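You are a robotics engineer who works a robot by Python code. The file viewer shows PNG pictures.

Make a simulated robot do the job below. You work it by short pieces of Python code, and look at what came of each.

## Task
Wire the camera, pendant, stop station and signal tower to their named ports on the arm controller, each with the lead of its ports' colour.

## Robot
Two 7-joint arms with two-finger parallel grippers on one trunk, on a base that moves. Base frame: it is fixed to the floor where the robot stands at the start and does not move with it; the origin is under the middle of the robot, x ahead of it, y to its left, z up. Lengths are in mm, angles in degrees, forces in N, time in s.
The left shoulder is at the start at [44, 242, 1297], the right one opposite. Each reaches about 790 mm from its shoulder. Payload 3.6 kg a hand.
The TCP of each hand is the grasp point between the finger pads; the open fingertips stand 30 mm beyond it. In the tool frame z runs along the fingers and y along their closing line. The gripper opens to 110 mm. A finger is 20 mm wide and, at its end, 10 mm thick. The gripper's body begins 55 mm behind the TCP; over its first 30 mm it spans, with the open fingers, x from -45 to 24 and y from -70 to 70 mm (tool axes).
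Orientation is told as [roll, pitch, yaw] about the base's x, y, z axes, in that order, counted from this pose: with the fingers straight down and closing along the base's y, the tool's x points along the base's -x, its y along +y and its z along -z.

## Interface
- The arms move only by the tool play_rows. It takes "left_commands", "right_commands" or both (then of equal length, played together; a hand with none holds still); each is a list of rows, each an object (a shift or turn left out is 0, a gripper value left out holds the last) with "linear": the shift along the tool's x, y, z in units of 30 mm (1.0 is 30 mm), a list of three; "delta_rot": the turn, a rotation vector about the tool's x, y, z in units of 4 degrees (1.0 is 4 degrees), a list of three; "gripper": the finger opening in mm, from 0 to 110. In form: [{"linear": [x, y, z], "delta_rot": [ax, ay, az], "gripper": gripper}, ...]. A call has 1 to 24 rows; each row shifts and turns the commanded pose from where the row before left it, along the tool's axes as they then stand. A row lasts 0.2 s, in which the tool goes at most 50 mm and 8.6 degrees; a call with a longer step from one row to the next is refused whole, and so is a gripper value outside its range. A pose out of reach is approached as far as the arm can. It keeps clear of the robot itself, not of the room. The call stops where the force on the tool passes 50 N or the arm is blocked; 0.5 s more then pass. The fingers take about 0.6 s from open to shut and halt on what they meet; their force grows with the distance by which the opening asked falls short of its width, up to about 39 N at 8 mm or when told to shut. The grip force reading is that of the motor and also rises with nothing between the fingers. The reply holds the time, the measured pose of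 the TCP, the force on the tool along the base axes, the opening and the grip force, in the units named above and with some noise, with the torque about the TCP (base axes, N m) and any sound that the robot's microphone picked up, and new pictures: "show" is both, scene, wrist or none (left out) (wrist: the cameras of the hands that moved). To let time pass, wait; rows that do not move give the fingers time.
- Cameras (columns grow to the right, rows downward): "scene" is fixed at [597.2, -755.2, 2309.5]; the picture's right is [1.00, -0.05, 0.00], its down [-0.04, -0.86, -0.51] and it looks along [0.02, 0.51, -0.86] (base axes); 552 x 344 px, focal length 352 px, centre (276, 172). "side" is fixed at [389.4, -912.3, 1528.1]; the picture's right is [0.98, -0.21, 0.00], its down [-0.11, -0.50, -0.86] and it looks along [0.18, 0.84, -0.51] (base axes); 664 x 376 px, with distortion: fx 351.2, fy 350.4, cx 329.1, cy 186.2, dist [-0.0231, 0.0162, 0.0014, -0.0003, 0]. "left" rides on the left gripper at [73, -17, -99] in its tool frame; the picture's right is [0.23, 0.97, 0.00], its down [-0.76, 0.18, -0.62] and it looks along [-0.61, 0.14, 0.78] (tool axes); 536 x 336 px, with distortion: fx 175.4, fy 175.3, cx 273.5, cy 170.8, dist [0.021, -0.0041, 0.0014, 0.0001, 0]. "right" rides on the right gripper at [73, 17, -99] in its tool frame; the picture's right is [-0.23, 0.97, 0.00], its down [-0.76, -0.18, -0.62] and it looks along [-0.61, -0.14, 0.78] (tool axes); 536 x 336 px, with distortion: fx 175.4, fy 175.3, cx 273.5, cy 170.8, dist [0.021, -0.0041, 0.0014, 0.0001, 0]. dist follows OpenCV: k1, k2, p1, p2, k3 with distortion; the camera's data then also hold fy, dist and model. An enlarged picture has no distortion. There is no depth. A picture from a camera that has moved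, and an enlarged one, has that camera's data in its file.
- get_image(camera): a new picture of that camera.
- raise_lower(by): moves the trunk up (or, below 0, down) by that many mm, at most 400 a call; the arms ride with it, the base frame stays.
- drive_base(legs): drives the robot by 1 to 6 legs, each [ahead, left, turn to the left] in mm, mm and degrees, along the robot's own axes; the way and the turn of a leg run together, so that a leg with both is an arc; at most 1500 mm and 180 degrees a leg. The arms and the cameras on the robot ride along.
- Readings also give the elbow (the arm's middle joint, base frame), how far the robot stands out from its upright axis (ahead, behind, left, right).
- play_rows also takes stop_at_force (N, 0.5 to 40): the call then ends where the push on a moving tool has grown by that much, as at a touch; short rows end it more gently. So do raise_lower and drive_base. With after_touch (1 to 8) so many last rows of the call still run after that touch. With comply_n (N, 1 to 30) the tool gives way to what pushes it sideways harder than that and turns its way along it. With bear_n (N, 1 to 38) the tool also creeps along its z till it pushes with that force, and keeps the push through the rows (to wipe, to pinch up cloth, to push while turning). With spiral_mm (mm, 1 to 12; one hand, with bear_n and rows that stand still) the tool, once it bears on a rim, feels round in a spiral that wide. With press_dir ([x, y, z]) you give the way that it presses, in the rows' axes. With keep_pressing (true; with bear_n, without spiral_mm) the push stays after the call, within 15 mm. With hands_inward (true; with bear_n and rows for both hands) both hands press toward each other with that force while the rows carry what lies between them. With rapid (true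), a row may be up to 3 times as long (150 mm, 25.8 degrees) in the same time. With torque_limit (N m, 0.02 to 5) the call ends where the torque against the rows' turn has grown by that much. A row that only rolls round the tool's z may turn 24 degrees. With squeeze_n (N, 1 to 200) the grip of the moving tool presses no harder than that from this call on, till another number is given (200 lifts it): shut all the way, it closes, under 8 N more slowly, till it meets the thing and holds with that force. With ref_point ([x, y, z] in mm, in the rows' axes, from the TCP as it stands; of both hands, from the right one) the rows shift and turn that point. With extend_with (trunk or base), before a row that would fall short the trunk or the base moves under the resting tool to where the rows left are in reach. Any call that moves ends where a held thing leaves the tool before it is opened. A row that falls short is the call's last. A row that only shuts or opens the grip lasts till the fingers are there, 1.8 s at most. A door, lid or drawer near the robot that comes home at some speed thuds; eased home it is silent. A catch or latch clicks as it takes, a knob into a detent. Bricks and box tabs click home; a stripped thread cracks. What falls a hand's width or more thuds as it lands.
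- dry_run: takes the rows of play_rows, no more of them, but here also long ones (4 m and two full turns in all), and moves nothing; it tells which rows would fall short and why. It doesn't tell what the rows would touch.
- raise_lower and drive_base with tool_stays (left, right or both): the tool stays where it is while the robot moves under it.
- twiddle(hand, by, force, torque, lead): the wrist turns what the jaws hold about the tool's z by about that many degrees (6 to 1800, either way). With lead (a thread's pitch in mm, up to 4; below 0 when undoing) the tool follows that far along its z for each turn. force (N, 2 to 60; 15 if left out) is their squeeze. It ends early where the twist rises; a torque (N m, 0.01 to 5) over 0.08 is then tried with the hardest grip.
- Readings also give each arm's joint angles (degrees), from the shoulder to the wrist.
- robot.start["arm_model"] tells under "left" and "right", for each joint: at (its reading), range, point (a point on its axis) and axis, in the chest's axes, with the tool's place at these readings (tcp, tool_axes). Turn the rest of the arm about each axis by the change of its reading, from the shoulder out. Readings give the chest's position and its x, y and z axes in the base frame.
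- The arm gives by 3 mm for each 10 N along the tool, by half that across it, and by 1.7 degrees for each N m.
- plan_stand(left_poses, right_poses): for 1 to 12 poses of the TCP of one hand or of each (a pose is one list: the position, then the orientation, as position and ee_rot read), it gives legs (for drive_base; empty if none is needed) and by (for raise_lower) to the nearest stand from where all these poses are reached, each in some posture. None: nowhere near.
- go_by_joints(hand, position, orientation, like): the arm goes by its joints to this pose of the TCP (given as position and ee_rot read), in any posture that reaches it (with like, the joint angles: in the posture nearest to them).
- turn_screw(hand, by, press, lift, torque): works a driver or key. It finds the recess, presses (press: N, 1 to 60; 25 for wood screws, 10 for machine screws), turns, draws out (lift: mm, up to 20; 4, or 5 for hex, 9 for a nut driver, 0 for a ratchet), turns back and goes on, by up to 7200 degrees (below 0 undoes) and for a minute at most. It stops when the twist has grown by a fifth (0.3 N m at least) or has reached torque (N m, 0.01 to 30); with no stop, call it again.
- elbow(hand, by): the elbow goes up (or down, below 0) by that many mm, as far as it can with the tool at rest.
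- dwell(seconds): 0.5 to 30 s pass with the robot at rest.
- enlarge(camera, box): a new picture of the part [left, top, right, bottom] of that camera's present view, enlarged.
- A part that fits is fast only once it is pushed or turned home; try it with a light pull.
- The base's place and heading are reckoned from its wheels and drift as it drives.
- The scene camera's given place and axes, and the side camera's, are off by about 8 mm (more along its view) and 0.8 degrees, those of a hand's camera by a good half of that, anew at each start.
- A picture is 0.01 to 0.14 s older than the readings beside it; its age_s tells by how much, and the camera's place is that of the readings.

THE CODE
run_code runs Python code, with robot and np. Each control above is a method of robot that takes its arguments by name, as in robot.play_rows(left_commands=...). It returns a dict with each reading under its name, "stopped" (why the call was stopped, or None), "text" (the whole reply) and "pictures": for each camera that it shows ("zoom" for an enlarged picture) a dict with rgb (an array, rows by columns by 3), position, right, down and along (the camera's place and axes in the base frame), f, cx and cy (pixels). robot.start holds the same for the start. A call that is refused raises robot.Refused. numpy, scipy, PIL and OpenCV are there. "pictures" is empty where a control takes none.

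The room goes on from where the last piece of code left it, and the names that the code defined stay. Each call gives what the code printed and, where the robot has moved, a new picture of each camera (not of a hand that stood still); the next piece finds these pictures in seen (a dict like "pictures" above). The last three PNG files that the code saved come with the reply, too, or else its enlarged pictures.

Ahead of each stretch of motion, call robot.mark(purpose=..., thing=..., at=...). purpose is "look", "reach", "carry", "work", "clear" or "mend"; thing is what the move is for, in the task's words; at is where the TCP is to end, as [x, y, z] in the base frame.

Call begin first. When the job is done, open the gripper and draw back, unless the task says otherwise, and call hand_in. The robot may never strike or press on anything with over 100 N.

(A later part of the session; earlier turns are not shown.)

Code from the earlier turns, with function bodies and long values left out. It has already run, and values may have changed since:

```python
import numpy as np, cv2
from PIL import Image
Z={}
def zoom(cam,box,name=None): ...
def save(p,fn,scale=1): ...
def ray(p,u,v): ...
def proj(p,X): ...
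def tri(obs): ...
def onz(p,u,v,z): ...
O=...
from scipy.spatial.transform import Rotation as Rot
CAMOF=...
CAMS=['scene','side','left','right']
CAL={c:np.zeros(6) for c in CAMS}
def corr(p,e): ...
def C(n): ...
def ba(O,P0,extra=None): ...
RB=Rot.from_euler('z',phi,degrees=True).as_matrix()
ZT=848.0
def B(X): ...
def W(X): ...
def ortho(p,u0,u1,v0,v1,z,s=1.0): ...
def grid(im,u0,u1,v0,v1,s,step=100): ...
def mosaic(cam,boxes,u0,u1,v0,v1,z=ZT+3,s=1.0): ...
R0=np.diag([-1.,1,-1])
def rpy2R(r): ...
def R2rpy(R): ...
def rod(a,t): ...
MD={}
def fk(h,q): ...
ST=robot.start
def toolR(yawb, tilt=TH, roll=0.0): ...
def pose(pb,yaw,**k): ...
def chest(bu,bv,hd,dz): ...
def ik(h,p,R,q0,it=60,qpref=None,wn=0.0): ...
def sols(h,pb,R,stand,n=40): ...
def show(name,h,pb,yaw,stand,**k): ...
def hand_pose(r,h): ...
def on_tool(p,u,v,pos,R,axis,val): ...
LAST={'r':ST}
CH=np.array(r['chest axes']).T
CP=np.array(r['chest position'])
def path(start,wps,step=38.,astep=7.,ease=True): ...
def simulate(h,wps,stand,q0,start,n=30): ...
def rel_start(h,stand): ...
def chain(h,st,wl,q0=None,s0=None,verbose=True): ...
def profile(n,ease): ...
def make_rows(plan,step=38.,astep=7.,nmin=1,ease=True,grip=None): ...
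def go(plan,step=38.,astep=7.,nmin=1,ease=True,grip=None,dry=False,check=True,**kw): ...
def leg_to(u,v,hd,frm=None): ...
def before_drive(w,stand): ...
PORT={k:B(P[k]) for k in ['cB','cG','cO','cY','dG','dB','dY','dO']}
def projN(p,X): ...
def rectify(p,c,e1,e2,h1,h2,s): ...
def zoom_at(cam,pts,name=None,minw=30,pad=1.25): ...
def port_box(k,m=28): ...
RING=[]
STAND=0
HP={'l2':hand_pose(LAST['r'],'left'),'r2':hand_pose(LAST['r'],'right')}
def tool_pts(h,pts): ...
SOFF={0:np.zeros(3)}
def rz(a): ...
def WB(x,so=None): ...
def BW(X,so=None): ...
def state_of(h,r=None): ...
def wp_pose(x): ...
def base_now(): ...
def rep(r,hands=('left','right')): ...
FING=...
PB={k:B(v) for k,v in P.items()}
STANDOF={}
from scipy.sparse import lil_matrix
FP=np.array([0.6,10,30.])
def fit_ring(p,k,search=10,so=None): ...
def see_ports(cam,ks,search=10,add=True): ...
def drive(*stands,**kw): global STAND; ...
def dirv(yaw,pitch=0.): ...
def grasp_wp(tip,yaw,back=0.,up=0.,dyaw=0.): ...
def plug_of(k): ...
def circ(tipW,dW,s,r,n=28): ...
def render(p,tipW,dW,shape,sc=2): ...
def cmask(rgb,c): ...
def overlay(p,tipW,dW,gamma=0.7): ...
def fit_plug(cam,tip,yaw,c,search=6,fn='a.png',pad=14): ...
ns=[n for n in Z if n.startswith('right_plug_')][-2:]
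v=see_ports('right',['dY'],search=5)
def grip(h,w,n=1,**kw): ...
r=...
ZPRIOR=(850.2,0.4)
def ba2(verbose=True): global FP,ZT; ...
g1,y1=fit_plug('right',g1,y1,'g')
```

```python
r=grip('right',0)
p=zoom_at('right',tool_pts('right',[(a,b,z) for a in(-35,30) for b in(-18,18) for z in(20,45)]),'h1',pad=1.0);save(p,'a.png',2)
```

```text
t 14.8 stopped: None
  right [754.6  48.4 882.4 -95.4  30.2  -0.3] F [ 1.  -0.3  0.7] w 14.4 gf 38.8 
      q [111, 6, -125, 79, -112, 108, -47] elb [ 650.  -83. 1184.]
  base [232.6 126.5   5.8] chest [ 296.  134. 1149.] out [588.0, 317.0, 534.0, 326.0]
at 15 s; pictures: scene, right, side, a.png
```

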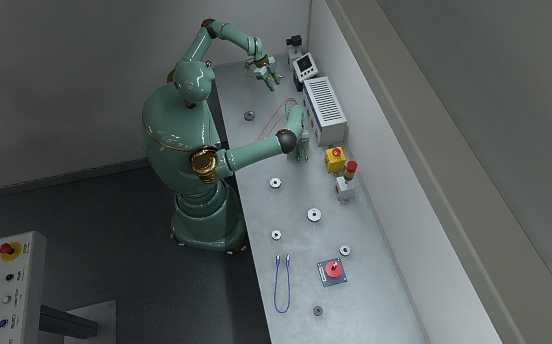

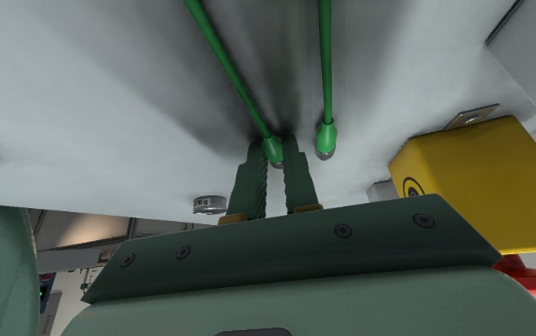

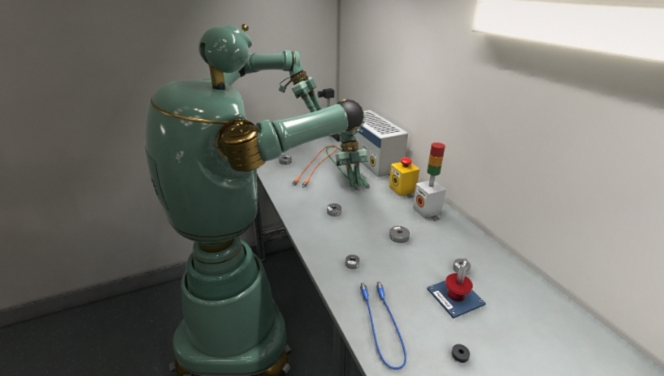

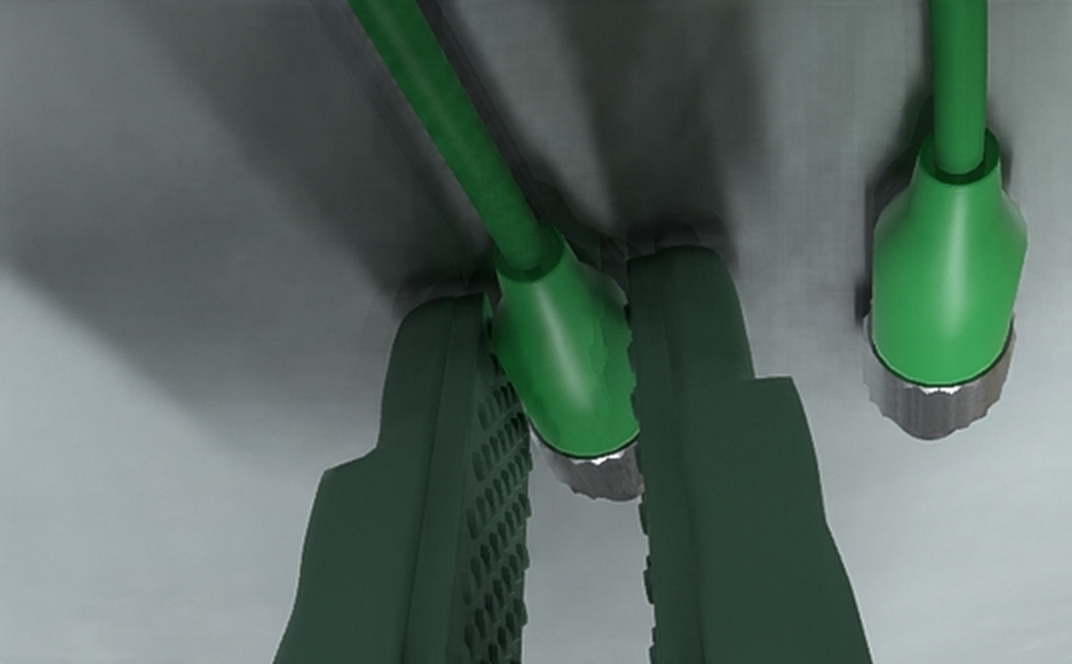

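```python
def spheres(h,q,cp,cr):
    p,R,pts,axs=fk(h,q);S=[]
    def seg(a,b,r,n):
        for t in np.linspace(0,1,n): S.append(list(a+(b-a)*t)+[r])
    seg(pts[1],pts[3],58,6);seg(pts[3],pts[5],48,6);seg(pts[5],p-R[:,2]*125,42,3)
    for y in(-28,0,28):
        for z in(-75,-95): S.append(list(p+R@[0,y,z])+[29])
    S.append(list(p+R@[-28,0,-88])+[22]);S.append(list(p+R@[76,-17 if h=='left' else 17,-103])+[22])
    for z in(-40,-15,12): S.append(list(p+R@[0,0,z])+[19])
    S=np.array(S);S[:,:3]=BW(S[:,:3]@cr.T+cp);return S
BOXES={'wall':([-2000,755,0],[2000,900,3000]),'ctl':([869,66,850],[992,368,1020]),'pend':([869,425,850],[990,572,1040]),'cam':([857,610,850],[945,685,1050]),'stop':([869,-90,850],[940,-15,985]),'tower':([869,-238,850],[940,-168,1096]),'bench':([437,-2000,820],[1000,755,850]),'payload':([700,-580,850],[790,-495,970])}
def clearance(plan,q0=None,start=None,stand=None,n=24,verbose=True):
    if stand is None: cp,cr=np.array(LAST['r']['chest position']),np.array(LAST['r']['chest axes']).T
    else:
        Rz=RB@rz(stand[2]+SOFF[STAND][2]);cp=WB([stand[0],stand[1],0])+Rz@(CP*[1,0,1]+[0,0,stand[3] if len(stand)>3 else 0]);cr=Rz@CH
    q={h:np.array((q0 or {}).get(h,LAST['r'][h+'_joint angles']),float) for h in MD}
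    F={}
    for h in plan:
        p,R,_,_=fk(h,q[h]);a=Rot.from_matrix(RB.T@cr@R@R0.T).as_euler('ZXY',degrees=True)
        F[h]=path(np.array(list(BW(cr@p+cp))+[a[0]-SOFF[STAND][2],-a[2],a[1]]),plan[h])[0]
    best={};okk=True;mar={h:999 for h in MD}
    for s in np.linspace(0,1,n+1):
        for h in plan:
            p,R=wp_pose(F[h](s));q[h],ok=ik(h,cr.T@(p-cp),cr.T@R,q[h]);okk&=ok
            mar[h]=min(mar[h],np.min(np.minimum(q[h]-MD[h]['rng'][:,0],MD[h]['rng'][:,1]-q[h])))
        S={h:spheres(h,q[h],cp,cr) for h in MD}
        D=np.linalg.norm(S['left'][:,None,:3]-S['right'][None,:,:3],axis=-1)-S['left'][:,None,3]-S['right'][None,:,3]
        c={'arms':D.min()}
        for h in MD:
            for k,(lo,hi) in BOXES.items():
                SS=S[h][:-3] if k=='bench' else S[h]
                c[h[0]+'-'+k]=(np.linalg.norm(SS[:,:3]-np.clip(SS[:,:3],lo,hi),axis=1)-SS[:,3]).min()
        for k,v in c.items():
            if k not in best or v<best[k][0]: best[k]=(v,s)
    if verbose: print('ok',okk,'margin',{h:round(mar[h]) for h in plan},{k:(round(v),round(float(s),2)) for k,(v,s) in best.items() if v<70 or k=='arms'},{h:np.round(q[h]).astype(int).tolist() for h in plan})
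    return q
g2,y2=plug_of('g2')
plan={'right':[(748,35,912,-93,30,0),(625,-60,945,-70,30,0)],'left':[(745,250,1065,-65,30,0),(785,130,985,-85,30,0),grasp_wp(g2,y2,back=45,dyaw=5)]}
q=clearance(plan);q=clearance({'left':[grasp_wp(g2,y2,dyaw=5)]},q0=q)
go(plan,dry=True)
```

```text
ok True margin {'right': 10, 'left': 22} {'arms': (46, 0.58), 'l-ctl': (17, 1.0), 'r-ctl': (53, 0.0), 'r-bench': (62, 0.0)} {'right': [130, 30, -129, 134, -124, 104, -41], 'left': [91, -1, -84, 58, 120, -78, -20]}
ok True margin {'left': 17} {'arms': (115, 0.88), 'l-ctl': (17, 0.0), 'l-bench': (61, 1.0)} {'left': [87, -6, -85, 51, 117, -75, -25]}
rows 11 dry: every row is in reach
at 15 s; pictures: scene, side
```

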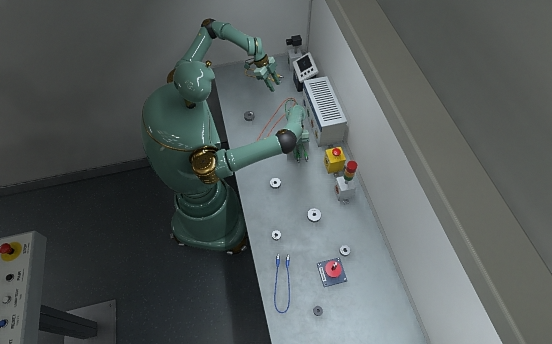

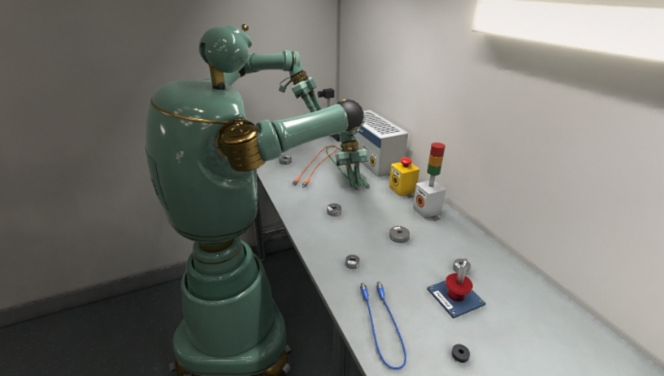

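```python
plan={'right':[(748,35,912,-93,30,0),(625,-60,945,-70,30,0)],'left':[(745,250,1065,-65,30,0),(783,135,995,-85,30,0),grasp_wp(g2,y2,back=55,dyaw=5)]}
robot.mark(purpose='reach',thing='green lead, second plug',at=WB(grasp_wp(g2,y2)[:3]).round().tolist())
r=go(plan,step=28,grip={'left':38})
g2,y2=fit_plug('left',g2,y2,'g',search=10,pad=22)
```

```text
rows 13
t 18.4 stopped: None
  right [625.4 -61.1 943.4 -70.2  29.9   0.1] F [0.5 0.3 0. ] w 14.4 gf 38.8 
      q [130, 29, -129, 134, -124, 104, -40] elb [ 608. -211. 1266.]
  left [793.3  71.8 931.2 -91.1  30.    0.1] F [-0.3  1.2  0.7] w 38.4 gf 0.1 
      q [91, 1, -84, 61, 121, -79, -19] elb [ 601.  380. 1098.]
  base [232.6 126.5   5.8] chest [ 296.  133. 1149.] out [622.0, 317.0, 297.0, 449.0]
left plug tip [790.92   0.66 858.67] yaw -96.5 shift [-1.91  0.38 -0.55] cover 0.73
at 18 s; pictures: scene, right, left, side, a.png
```

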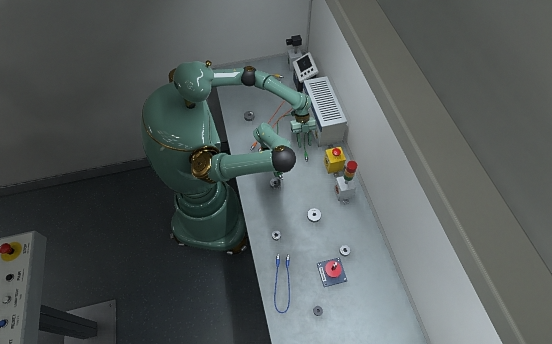

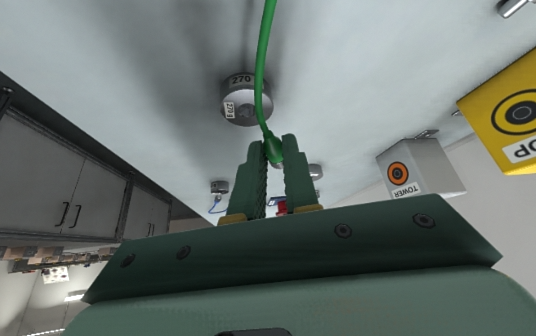

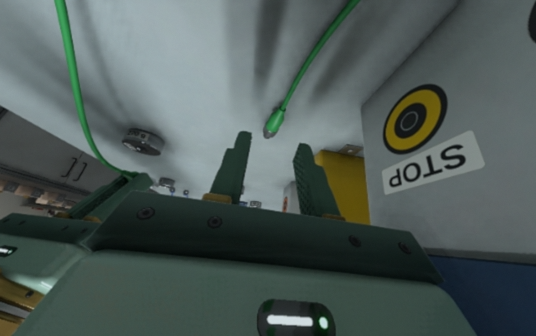

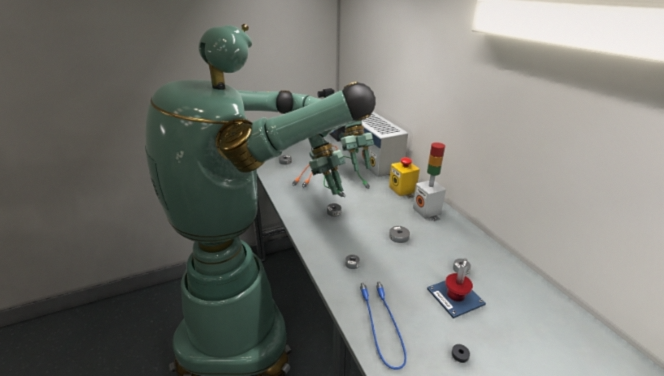

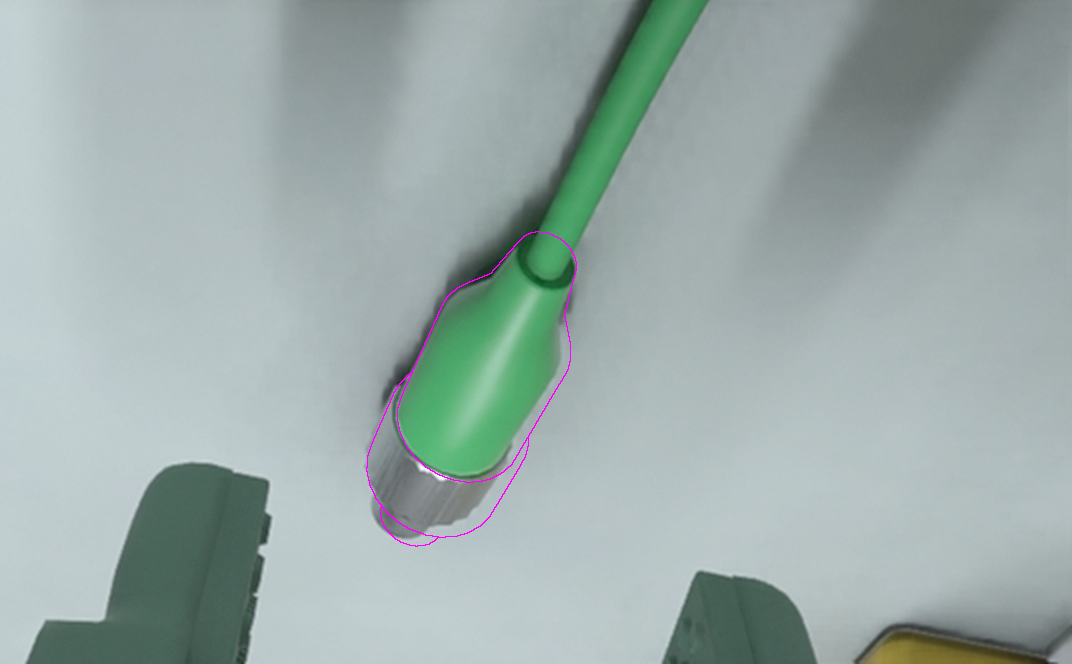

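```python
v=see_ports('left',['cY'],search=4);v2=see_ports('right',['dO'],search=4);save(np.concatenate([v,v2],1),'b.png')
ba2()
g2,y2=fit_plug('left',g2,y2,'g',fn=None)
HG=32.3
r=go({'left':[grasp_wp(g2,y2,dyaw=4)]},step=16,nmin=5)
if not r['stopped']: r=grip('left',0)
p=zoom_at('left',tool_pts('left',[(a,b,z) for a in(-35,30) for b in(-18,18) for z in(20,45)]),'h2',pad=1.0);save(p,'a.png',2)
```

```text
left cY seen minus map [ 0.    0.12 -1.93] radii [5.0, 6.0, 10.75, 18.0, 21.0]
right dO seen minus map [ 0.    0.67 -0.78] radii [4.75, 5.75, 10.75, 17.75, 21.0]
rms 0.49 table 849.9 +- 0.4 port z 900.0 fp [ 0.95  9.74 29.13]
stand 1 [ 1.29 -6.33 -0.03] +- [1.01 1.1  0.14]
left [-1.8  -2.31 -1.21 -0.03  0.24 -0.1 ] +- [0.41 0.44 0.6  0.11 0.14 0.09]
right [ 0.78 -0.57  5.94  0.37 -0.02  0.26] +- [0.36 0.49 0.74 0.13 0.14 0.11]
cB [868.57 322.1  899.99]; cG [868.45 252.07 900.  ]; cO [868.41 182.05 900.01]; cY [868.3  112.06 899.96]; dG [868.96 646.82 900.02]; dB [868.84 497.12 900.02]; dY [868.21 -52.92 900.04]; dO [ 868.01 -203.08  899.99]; 
outliers []
left plug tip [790.47   0.5  858.59] yaw -97.0 shift [ 0.21 -0.12 -0.54] cover 0.73
rows 5
t 19.8 stopped: None
  left [795.5  46.2 881.4 -93.2  30.2  -0.3] F [0.2 0.7 0. ] w 38.4 gf 0.0 
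      q [86, -6, -84, 49, 118, -78, -27] elb [ 593.  342. 1073.]
  base [232.7 126.5   5.8] chest [ 296.  133. 1149.] out [626.0, 317.0, 301.0, 449.0]
t 20.4 stopped: None
  left [795.8  45.8 882.1 -93.2  30.2  -0.3] F [ 1.5 -0.   2.1] w 14.2 gf 38.9 
      q [86, -7, -83, 49, 118, -78, -27] elb [ 594.  339. 1075.]
  base [232.7 126.5   5.8] chest [ 296.  133. 1149.] out [627.0, 317.0, 301.0, 449.0]
at 20 s; pictures: scene, left, side, b.png, a.png
```

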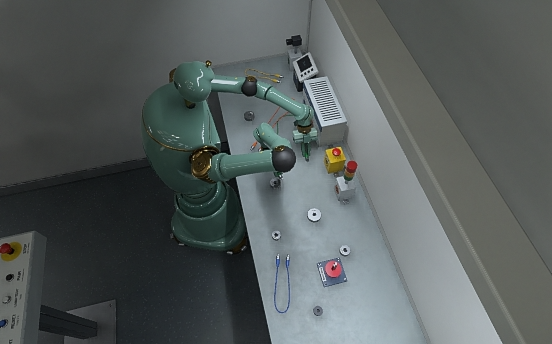

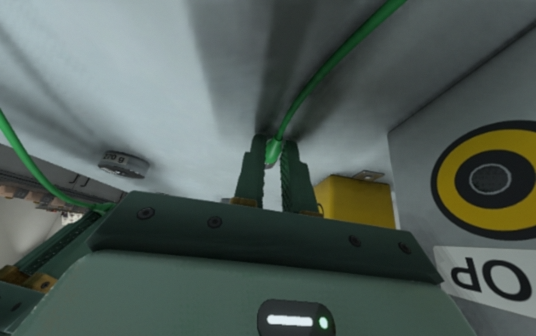

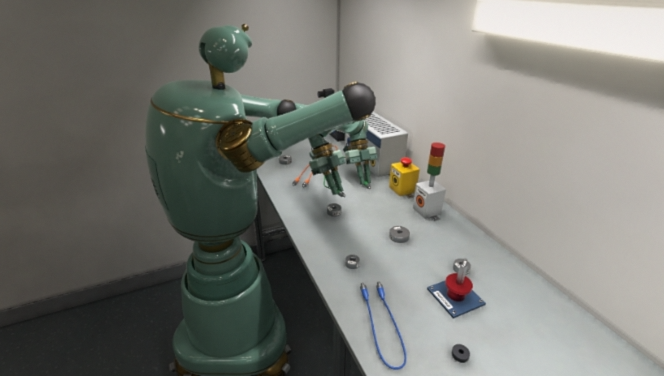

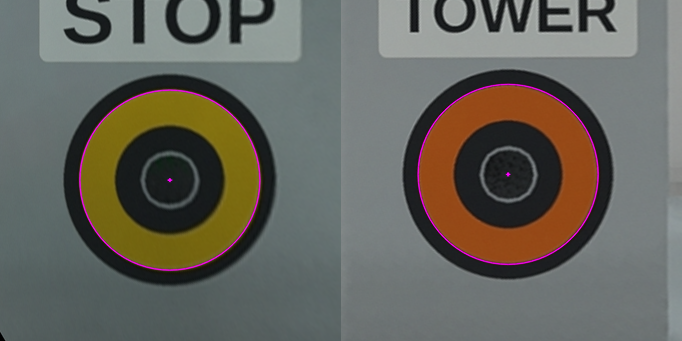

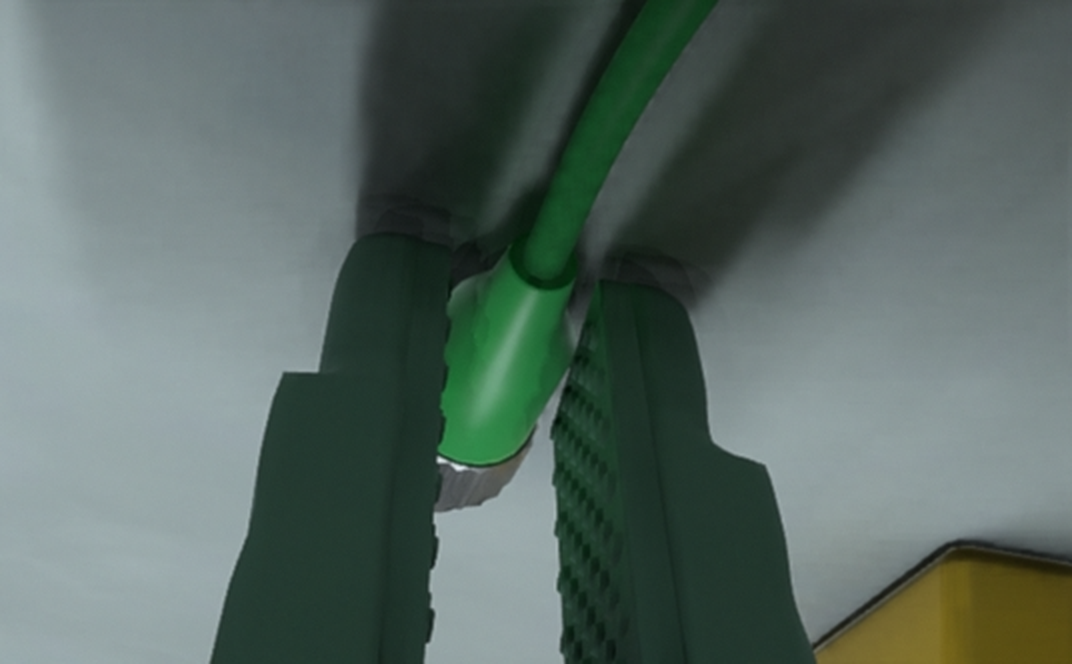

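```python
p=zoom('scene',[235,60,345,180]);save(p,'a.png',2)
p=zoom('side',[270,115,400,215]);save(p,'b.png',2)
```

```text
at 20 s; pictures: a.png, b.png
```

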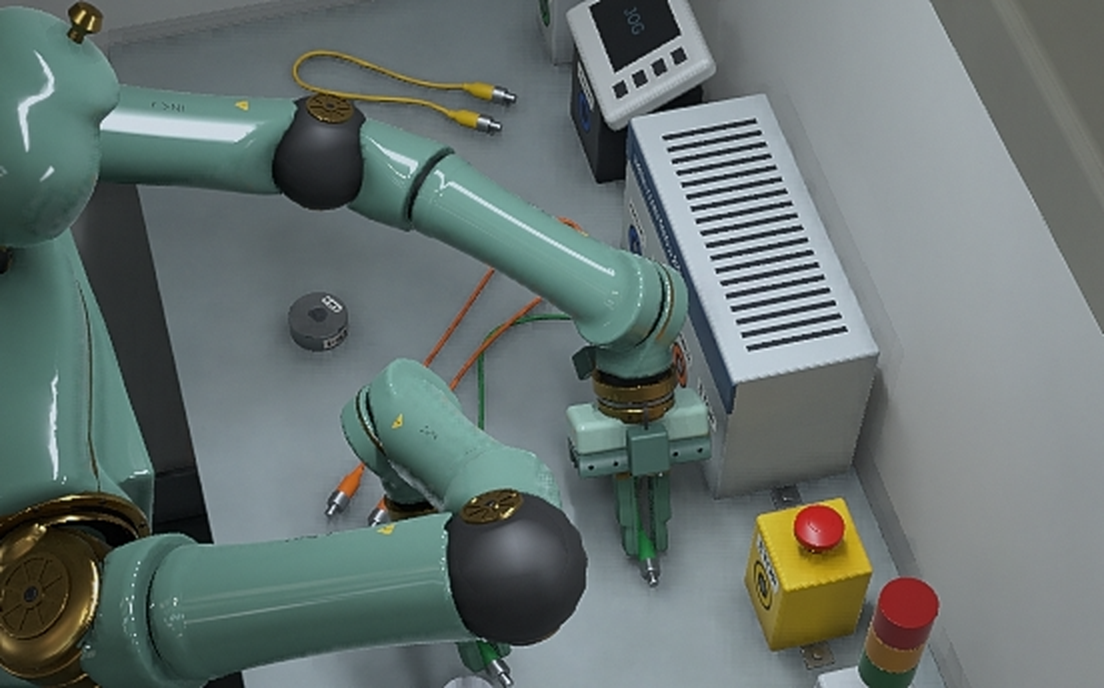

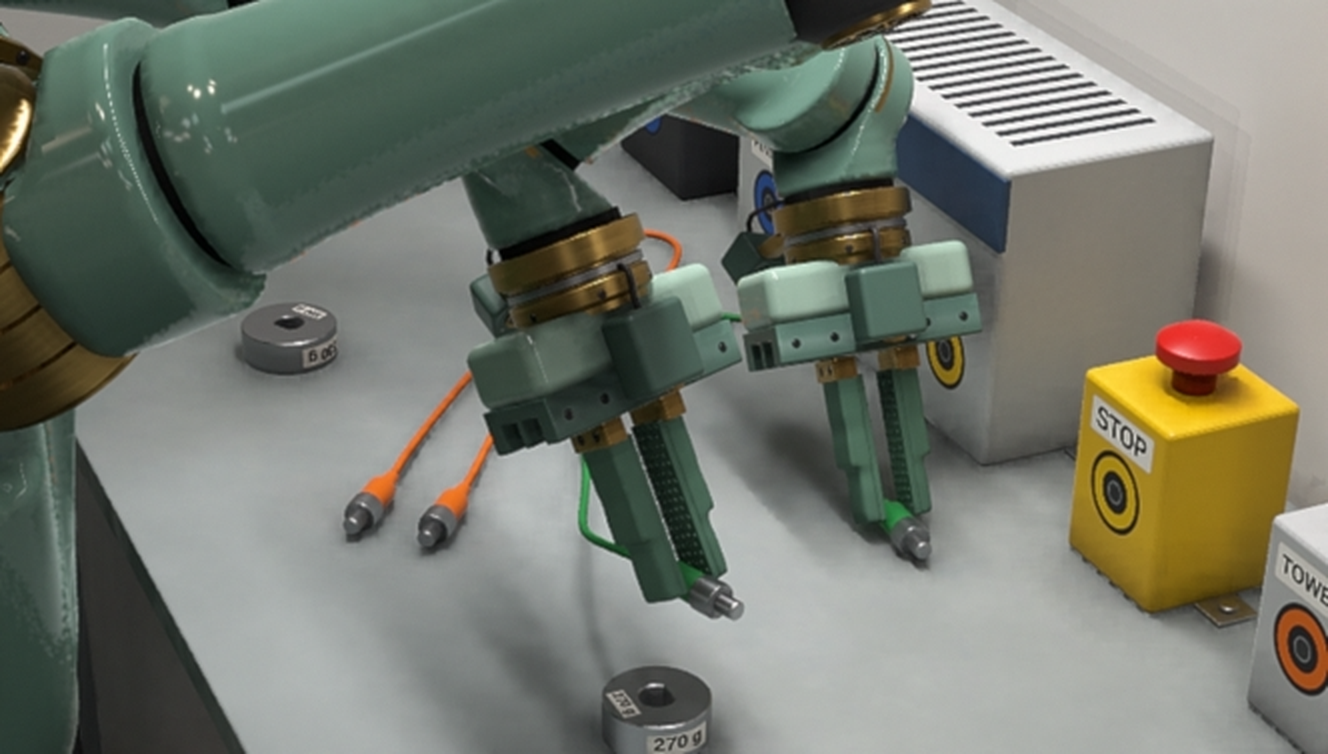

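```python
planA={'left':[(780,45,935,-90,30,0),(735,110,1090,-60,30,0),(690,260,1195,-20,30,0),(650,490,1190,0,30,0)],
       'right':[(630,-60,1000,-65,30,0),(635,-50,1120,-40,30,0),(645,20,1195,-10,30,0),(640,150,1190,0,30,0)]}
q=clearance(planA)
planB={'left':[(700,590,1070,0,30,0),(765,647,960,0,30,0)],'right':[(700,225,1070,0,30,0),(765,252,960,0,30,0)]}
q=clearance(planB,q0=q)
q=clearance({'left':[(835,647,924,0,30,0)],'right':[(835,252,924,0,30,0)]},q0=q)
go(planA,dry=True,step=32)
```

```text
ok True margin {'left': 16, 'right': 6} {'arms': (83, 0.21), 'l-wall': (31, 1.0), 'l-ctl': (15, 0.0), 'l-bench': (62, 0.0)} {'left': [151, 70, -105, 119, 134, -106, 77], 'right': [155, 14, -103, 111, -98, 95, -112]}
ok True margin {'left': 19, 'right': 14} {'arms': (226, 0.0), 'l-wall': (14, 0.54), 'l-cam': (67, 1.0)} {'left': [117, 71, -115, 89, 104, -60, 30], 'right': [123, -9, -120, 83, -115, 74, -101]}
ok True margin {'left': 32, 'right': 12} {'arms': (281, 1.0), 'l-wall': (24, 0.0), 'l-pend': (57, 1.0), 'l-cam': (-3, 1.0), 'r-ctl': (9, 1.0)} {'left': [107, 56, -113, 69, 111, -53, 20], 'right': [113, -11, -123, 64, -113, 70, -113]}
rows 22 dry: every row is in reach
at 20 s; pictures: scene, side
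```

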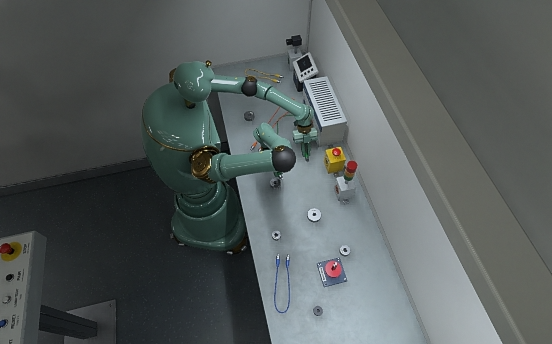

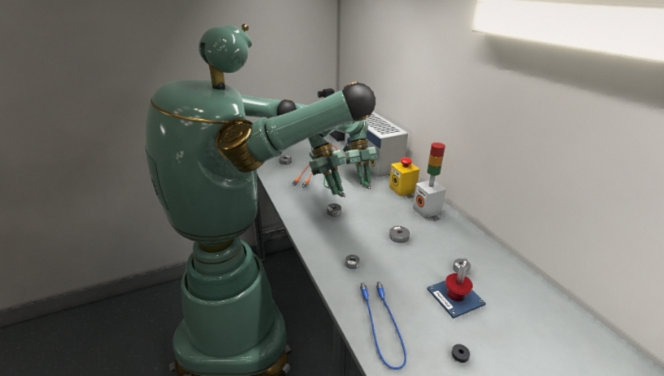

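```python
Z0=np.zeros(3)
g1c=corr(Z['g1'],CAL['side']);g2c=corr(Z['g2'],CAL['scene'])
def on_u(p,u,v,U,so=Z0):
    o,d=ray(p,u,v);o2=BW(o,so);d2=BW(o+d,so)-o2;return o2+d2*(U-o2[0])/d2[0]
for U in(1000,1020): print(on_u(g1c,1283/2,100/2,U),on_u(g1c,1275/2,500/2,U),on_u(g2c,1080/2,40/2,U))
lp=corr(ST['pictures']['left'],CAL['left'])
print('left end',[BW(onz(lp,u,v,850),Z0) for u,v in[(451,81),(387,196)]],'skirting foot',[BW(onz(lp,u,v,0),Z0) for u,v in[(356,5),(345,55)]])
print('skirting side',[BW(onz(corr(Z['legs2'],CAL['side']),u/2,v/2,0),Z0) for u,v in[(320,447),(530,387),(10,528)]])
BOXES['cam']=([869,610,850],[945,685,950]);BOXES['lens']=([857,632,1010],[945,668,1052])
planA={'left':[(780,45,935,-90,30,0),(745,110,1090,-60,30,0),(720,260,1190,-20,30,0),(705,480,1185,0,30,0)],
       'right':[(630,-60,1000,-65,30,0),(640,-50,1120,-40,30,0),(650,20,1190,-10,30,0),(650,150,1185,0,30,0)]}
q=clearance(planA)
planB={'left':[(740,580,1070,0,30,0),(778,647,955,0,30,0)],'right':[(710,225,1070,0,30,0),(778,252,955,0,30,0)]}
q=clearance(planB,q0=q)
q=clearance({'left':[(835,647,924,0,30,0)],'right':[(835,252,924,0,30,0)]},q0=q)
```

```text
[1000.    735.51 1376.33] [1000.    737.92 1053.98] [1000.    731.7  1086.88]
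[1020.    778.22 1372.45] [1020.    780.69 1042.01] [1020.    787.73 1043.84]
left end [array([436.39, 745.89, 850.  ]), array([863.18, 768.59, 850.  ])] skirting foot [array([226.56, 744.57,   0.  ]), array([457.73, 751.12,   0.  ])]
skirting side [array([ 44.99, 757.71,   0.  ]), array([461.16, 764.47,   0.  ]), array([-478.97,  768.66,    0.  ])]
ok True margin {'left': 16, 'right': 7} {'arms': (84, 0.21), 'l-wall': (48, 1.0), 'l-ctl': (15, 0.0), 'l-bench': (62, 0.0)} {'left': [144, 62, -104, 110, 128, -100, 73], 'right': [154, 14, -104, 110, -99, 94, -113]}
ok True margin {'left': 26, 'right': 14} {'arms': (220, 0.0), 'l-wall': (23, 0.67), 'l-cam': (66, 1.0), 'r-ctl': (66, 1.0)} {'left': [112, 69, -110, 86, 104, -60, 29], 'right': [121, -9, -121, 80, -115, 74, -103]}
ok True margin {'left': 37, 'right': 12} {'arms': (281, 0.0), 'l-wall': (28, 0.0), 'l-pend': (57, 1.0), 'l-cam': (9, 1.0), 'l-lens': (20, 1.0), 'r-ctl': (9, 1.0)} {'left': [105, 57, -108, 69, 109, -55, 21], 'right': [113, -11, -123, 64, -114, 70, -113]}
at 20 s; pictures: none, as the robot has not moved
```

```python
robot.mark(purpose='carry',thing='green lead to the camera and the CAMERA port',at=WB([800,647,924]).round().tolist())
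r=go(planA,step=32)
```

```text
rows 22
t 26.0 stopped: None
  left [ 701.2  478.9 1187.4    0.    30.2    0.3] F [-0.2  0.2 -0.4] w 14.2 gf 39.2 
      q [146, 62, -107, 111, 128, -100, 73] elb [ 387.  648. 1263.]
  right [ 648.9  150.1 1185.2   -0.3   30.     0.1] F [-0.6 -0.4  0.3] w 14.4 gf 38.4 
      q [148, 15, -97, 111, -107, 103, -114] elb [ 555. -137. 1371.]
  base [232.7 126.6   5.8] chest [ 297.  133. 1149.] out [530.0, 317.0, 575.0, 352.0]
at 26 s; pictures: scene, right, left, side
```

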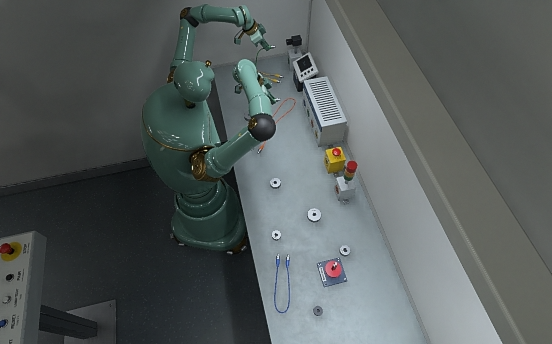

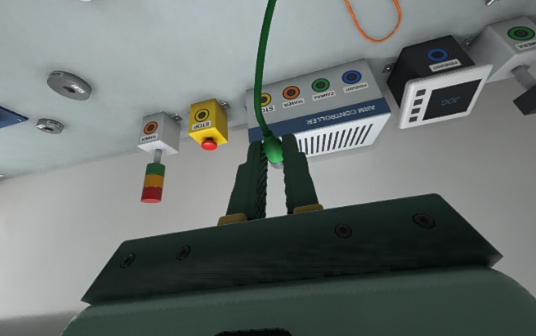

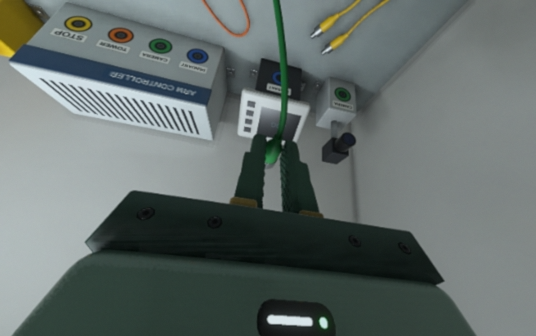

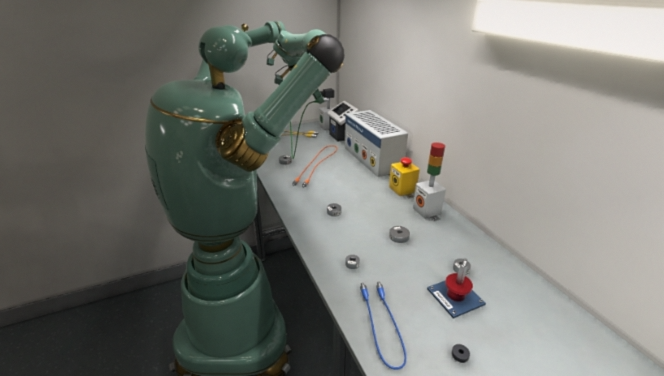

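```python
v=see_ports('left',['dG','cB','cG','cY'],search=4);v2=see_ports('right',['dG','cG','dY','dO'],search=4);save(np.concatenate([v,v2],0),'a.png')
ba2()
p=zoom('side',[255,50,365,195]);save(p,'b.png',2)
```

```text
left dG seen minus map [-0.   -3.56  3.98] radii [4.75, 5.75, 10.75, 17.75, 20.75]
left cB seen minus map [0.   0.25 3.93] radii [4.75, 5.75, 10.75, 17.75, 20.75]
left cG seen minus map [0.   0.93 3.8 ] radii [4.75, 5.75, 10.75, 17.75, 20.75]
left cY seen minus map [0.   2.29 3.88] radii [4.75, 5.75, 10.75, 17.75, 20.75]
right dG seen minus map [-0.   -3.37  1.89] radii [4.75, 5.75, 10.75, 17.75, 20.75]
right cG seen minus map [0.   0.19 2.63] radii [4.75, 5.75, 10.75, 17.75, 20.75]
right dY seen minus map [0.   2.14 2.87] radii [4.75, 5.75, 10.75, 17.75, 20.75]
right dO seen minus map [0.   2.98 3.09] radii [4.75, 5.75, 10.75, 17.75, 21.0]
rms 0.52 table 850.0 +- 0.4 port z 900.2 fp [ 1.05  9.76 29.03]
stand 1 [ 2.15 -5.84 -0.15] +- [0.86 1.02 0.12]
left [-1.5  -2.1  -1.46  0.02  0.15 -0.04] +- [0.34 0.42 0.54 0.1  0.12 0.08]
right [ 0.85 -0.19  5.32  0.46 -0.09  0.33] +- [0.31 0.42 0.56 0.11 0.12 0.09]
cB [868.4  321.63 900.17]; cG [868.23 251.65 900.2 ]; cO [868.19 181.68 900.18]; cY [868.14 111.75 900.09]; dG [868.95 645.58 900.21]; dB [868.86 496.94 900.13]; dY [867.87 -53.15 900.2 ]; dO [ 867.6  -203.31  900.16]; 
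outliers []
at 26 s; pictures: a.png, b.png
```

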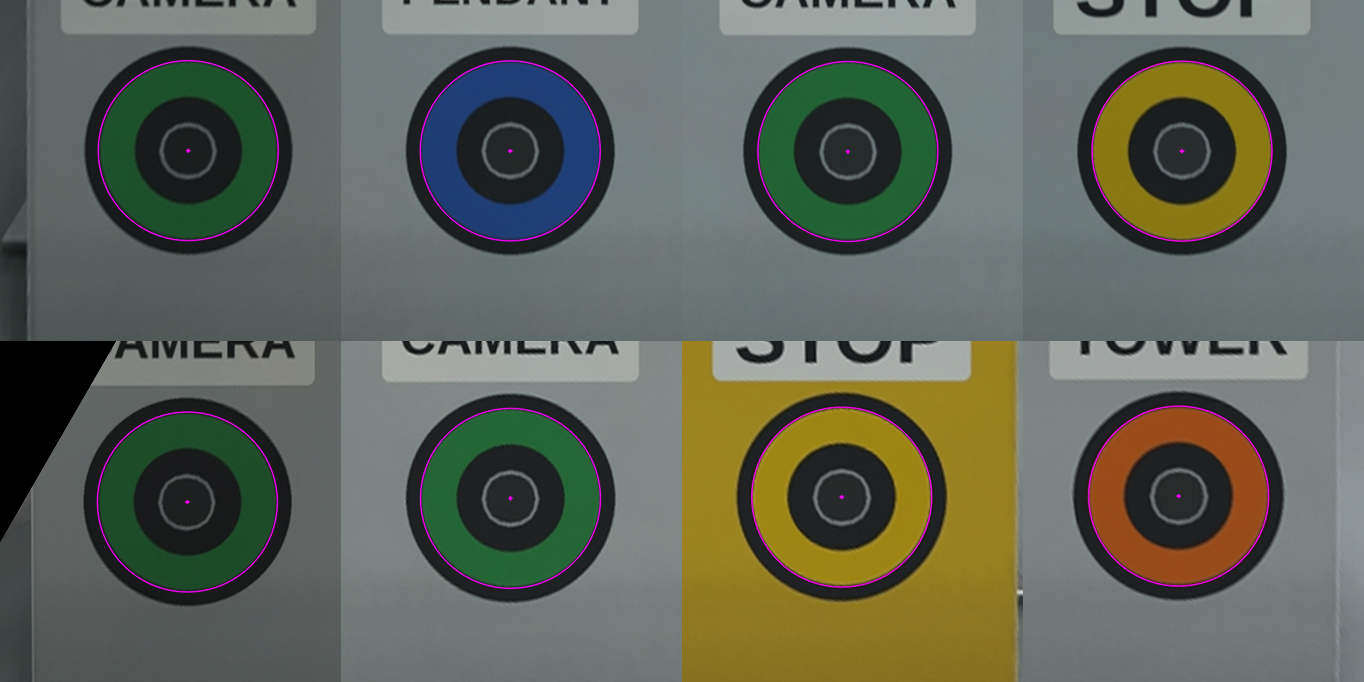

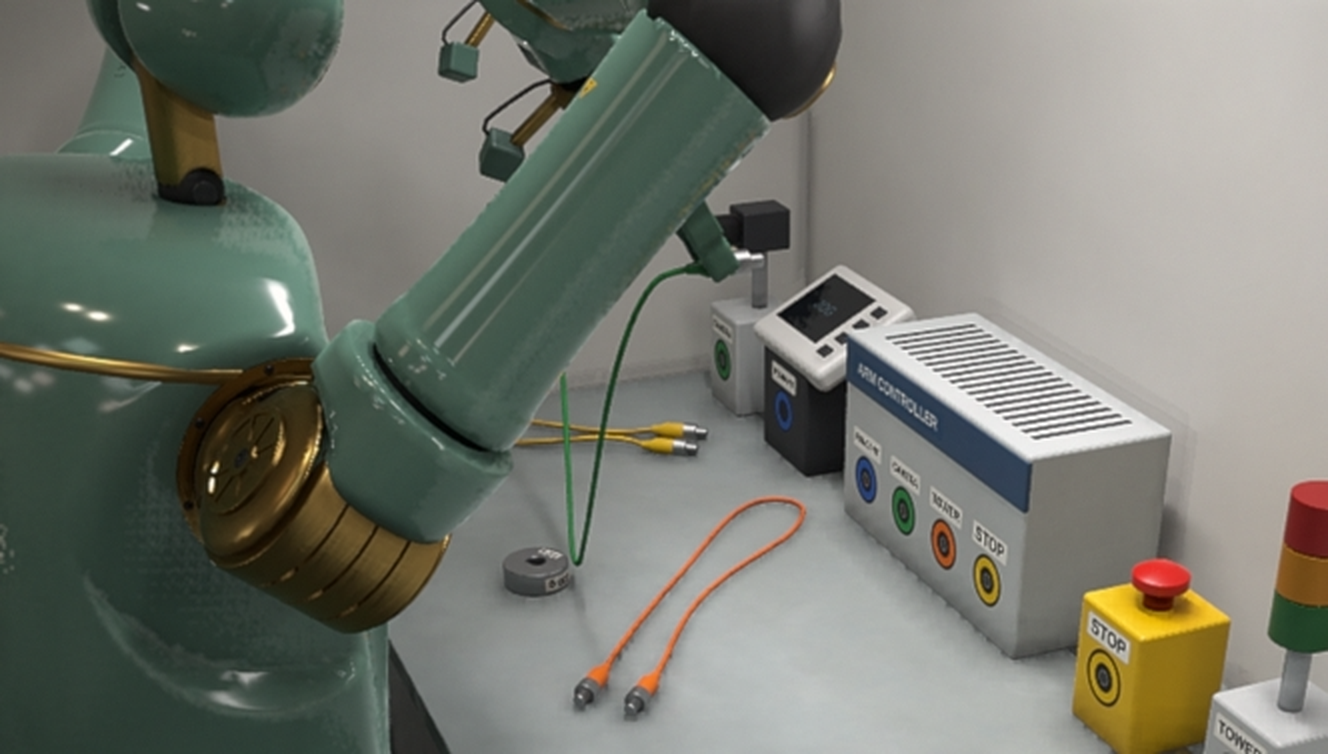

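```python
HOLD={'left':np.array([46.,0,-23.8]),'right':np.array([45.5,0,-24.2])}  # pin tip from the TCP: ahead, left, up
def port_wp(h,k,gap):
    p=PORT[k]-HOLD[h]-[gap,0,0];return (p[0],p[1],p[2],0,30,0)
planB={'left':[(738,575,1075,0,30,0),(772,636,962,0,30,0),port_wp('left','dG',24)],'right':[(700,220,1075,0,30,0),(760,248,962,0,30,0),port_wp('right','cG',24)]}
q=clearance(planB)
r=go(planB,step=26)
def look_hand(h,name=None,fn='a.png'):
    nm=name or 'hand_%d'%len(Z)
    p=zoom_at(h,tool_pts(h,[(a,b,z) for a in(-62,30) for b in(-32,32) for z in(25,55)]),nm,pad=1.0);STANDOF[nm]=STAND;HP[nm]=hand_pose(LAST['r'],h)
    if fn:
        im=np.array(Image.fromarray(p['rgb']).resize((1072,664),Image.LANCZOS)).astype(float);save((255*(im/255)**0.7),fn)
    return nm
nl=look_hand('left',fn='a.png');nr=look_hand('right',fn='b.png')
```

```text
ok True margin {'left': 24, 'right': 16} {'arms': (218, 0.0), 'l-wall': (24, 0.67), 'l-cam': (45, 1.0), 'l-lens': (56, 1.0), 'r-ctl': (45, 1.0)} {'left': [109, 64, -112, 80, 105, -54, 25], 'right': [112, -7, -116, 74, -125, 78, -107]}
rows 14
t 29.4 stopped: None
  left [798.6 645.  922.2   0.2  30.2   0.3] F [ 0.1 -0.3 -0.3] w 14.2 gf 39.0 
      q [110, 64, -114, 80, 104, -53, 26] elb [ 423.  658. 1162.]
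  right [797.6 251.6 924.2   0.1  30.1   0.2] F [-0.1  0.2 -0.6] w 14.4 gf 39.7 
      q [112, -7, -116, 75, -126, 78, -107] elb [ 635.  -13. 1192.]
  base [232.  124.8   5.9] chest [ 297.  132. 1145.] out [645.0, 317.0, 578.0, 302.0]
at 29 s; pictures: scene, right, left, side, a.png, b.png
```

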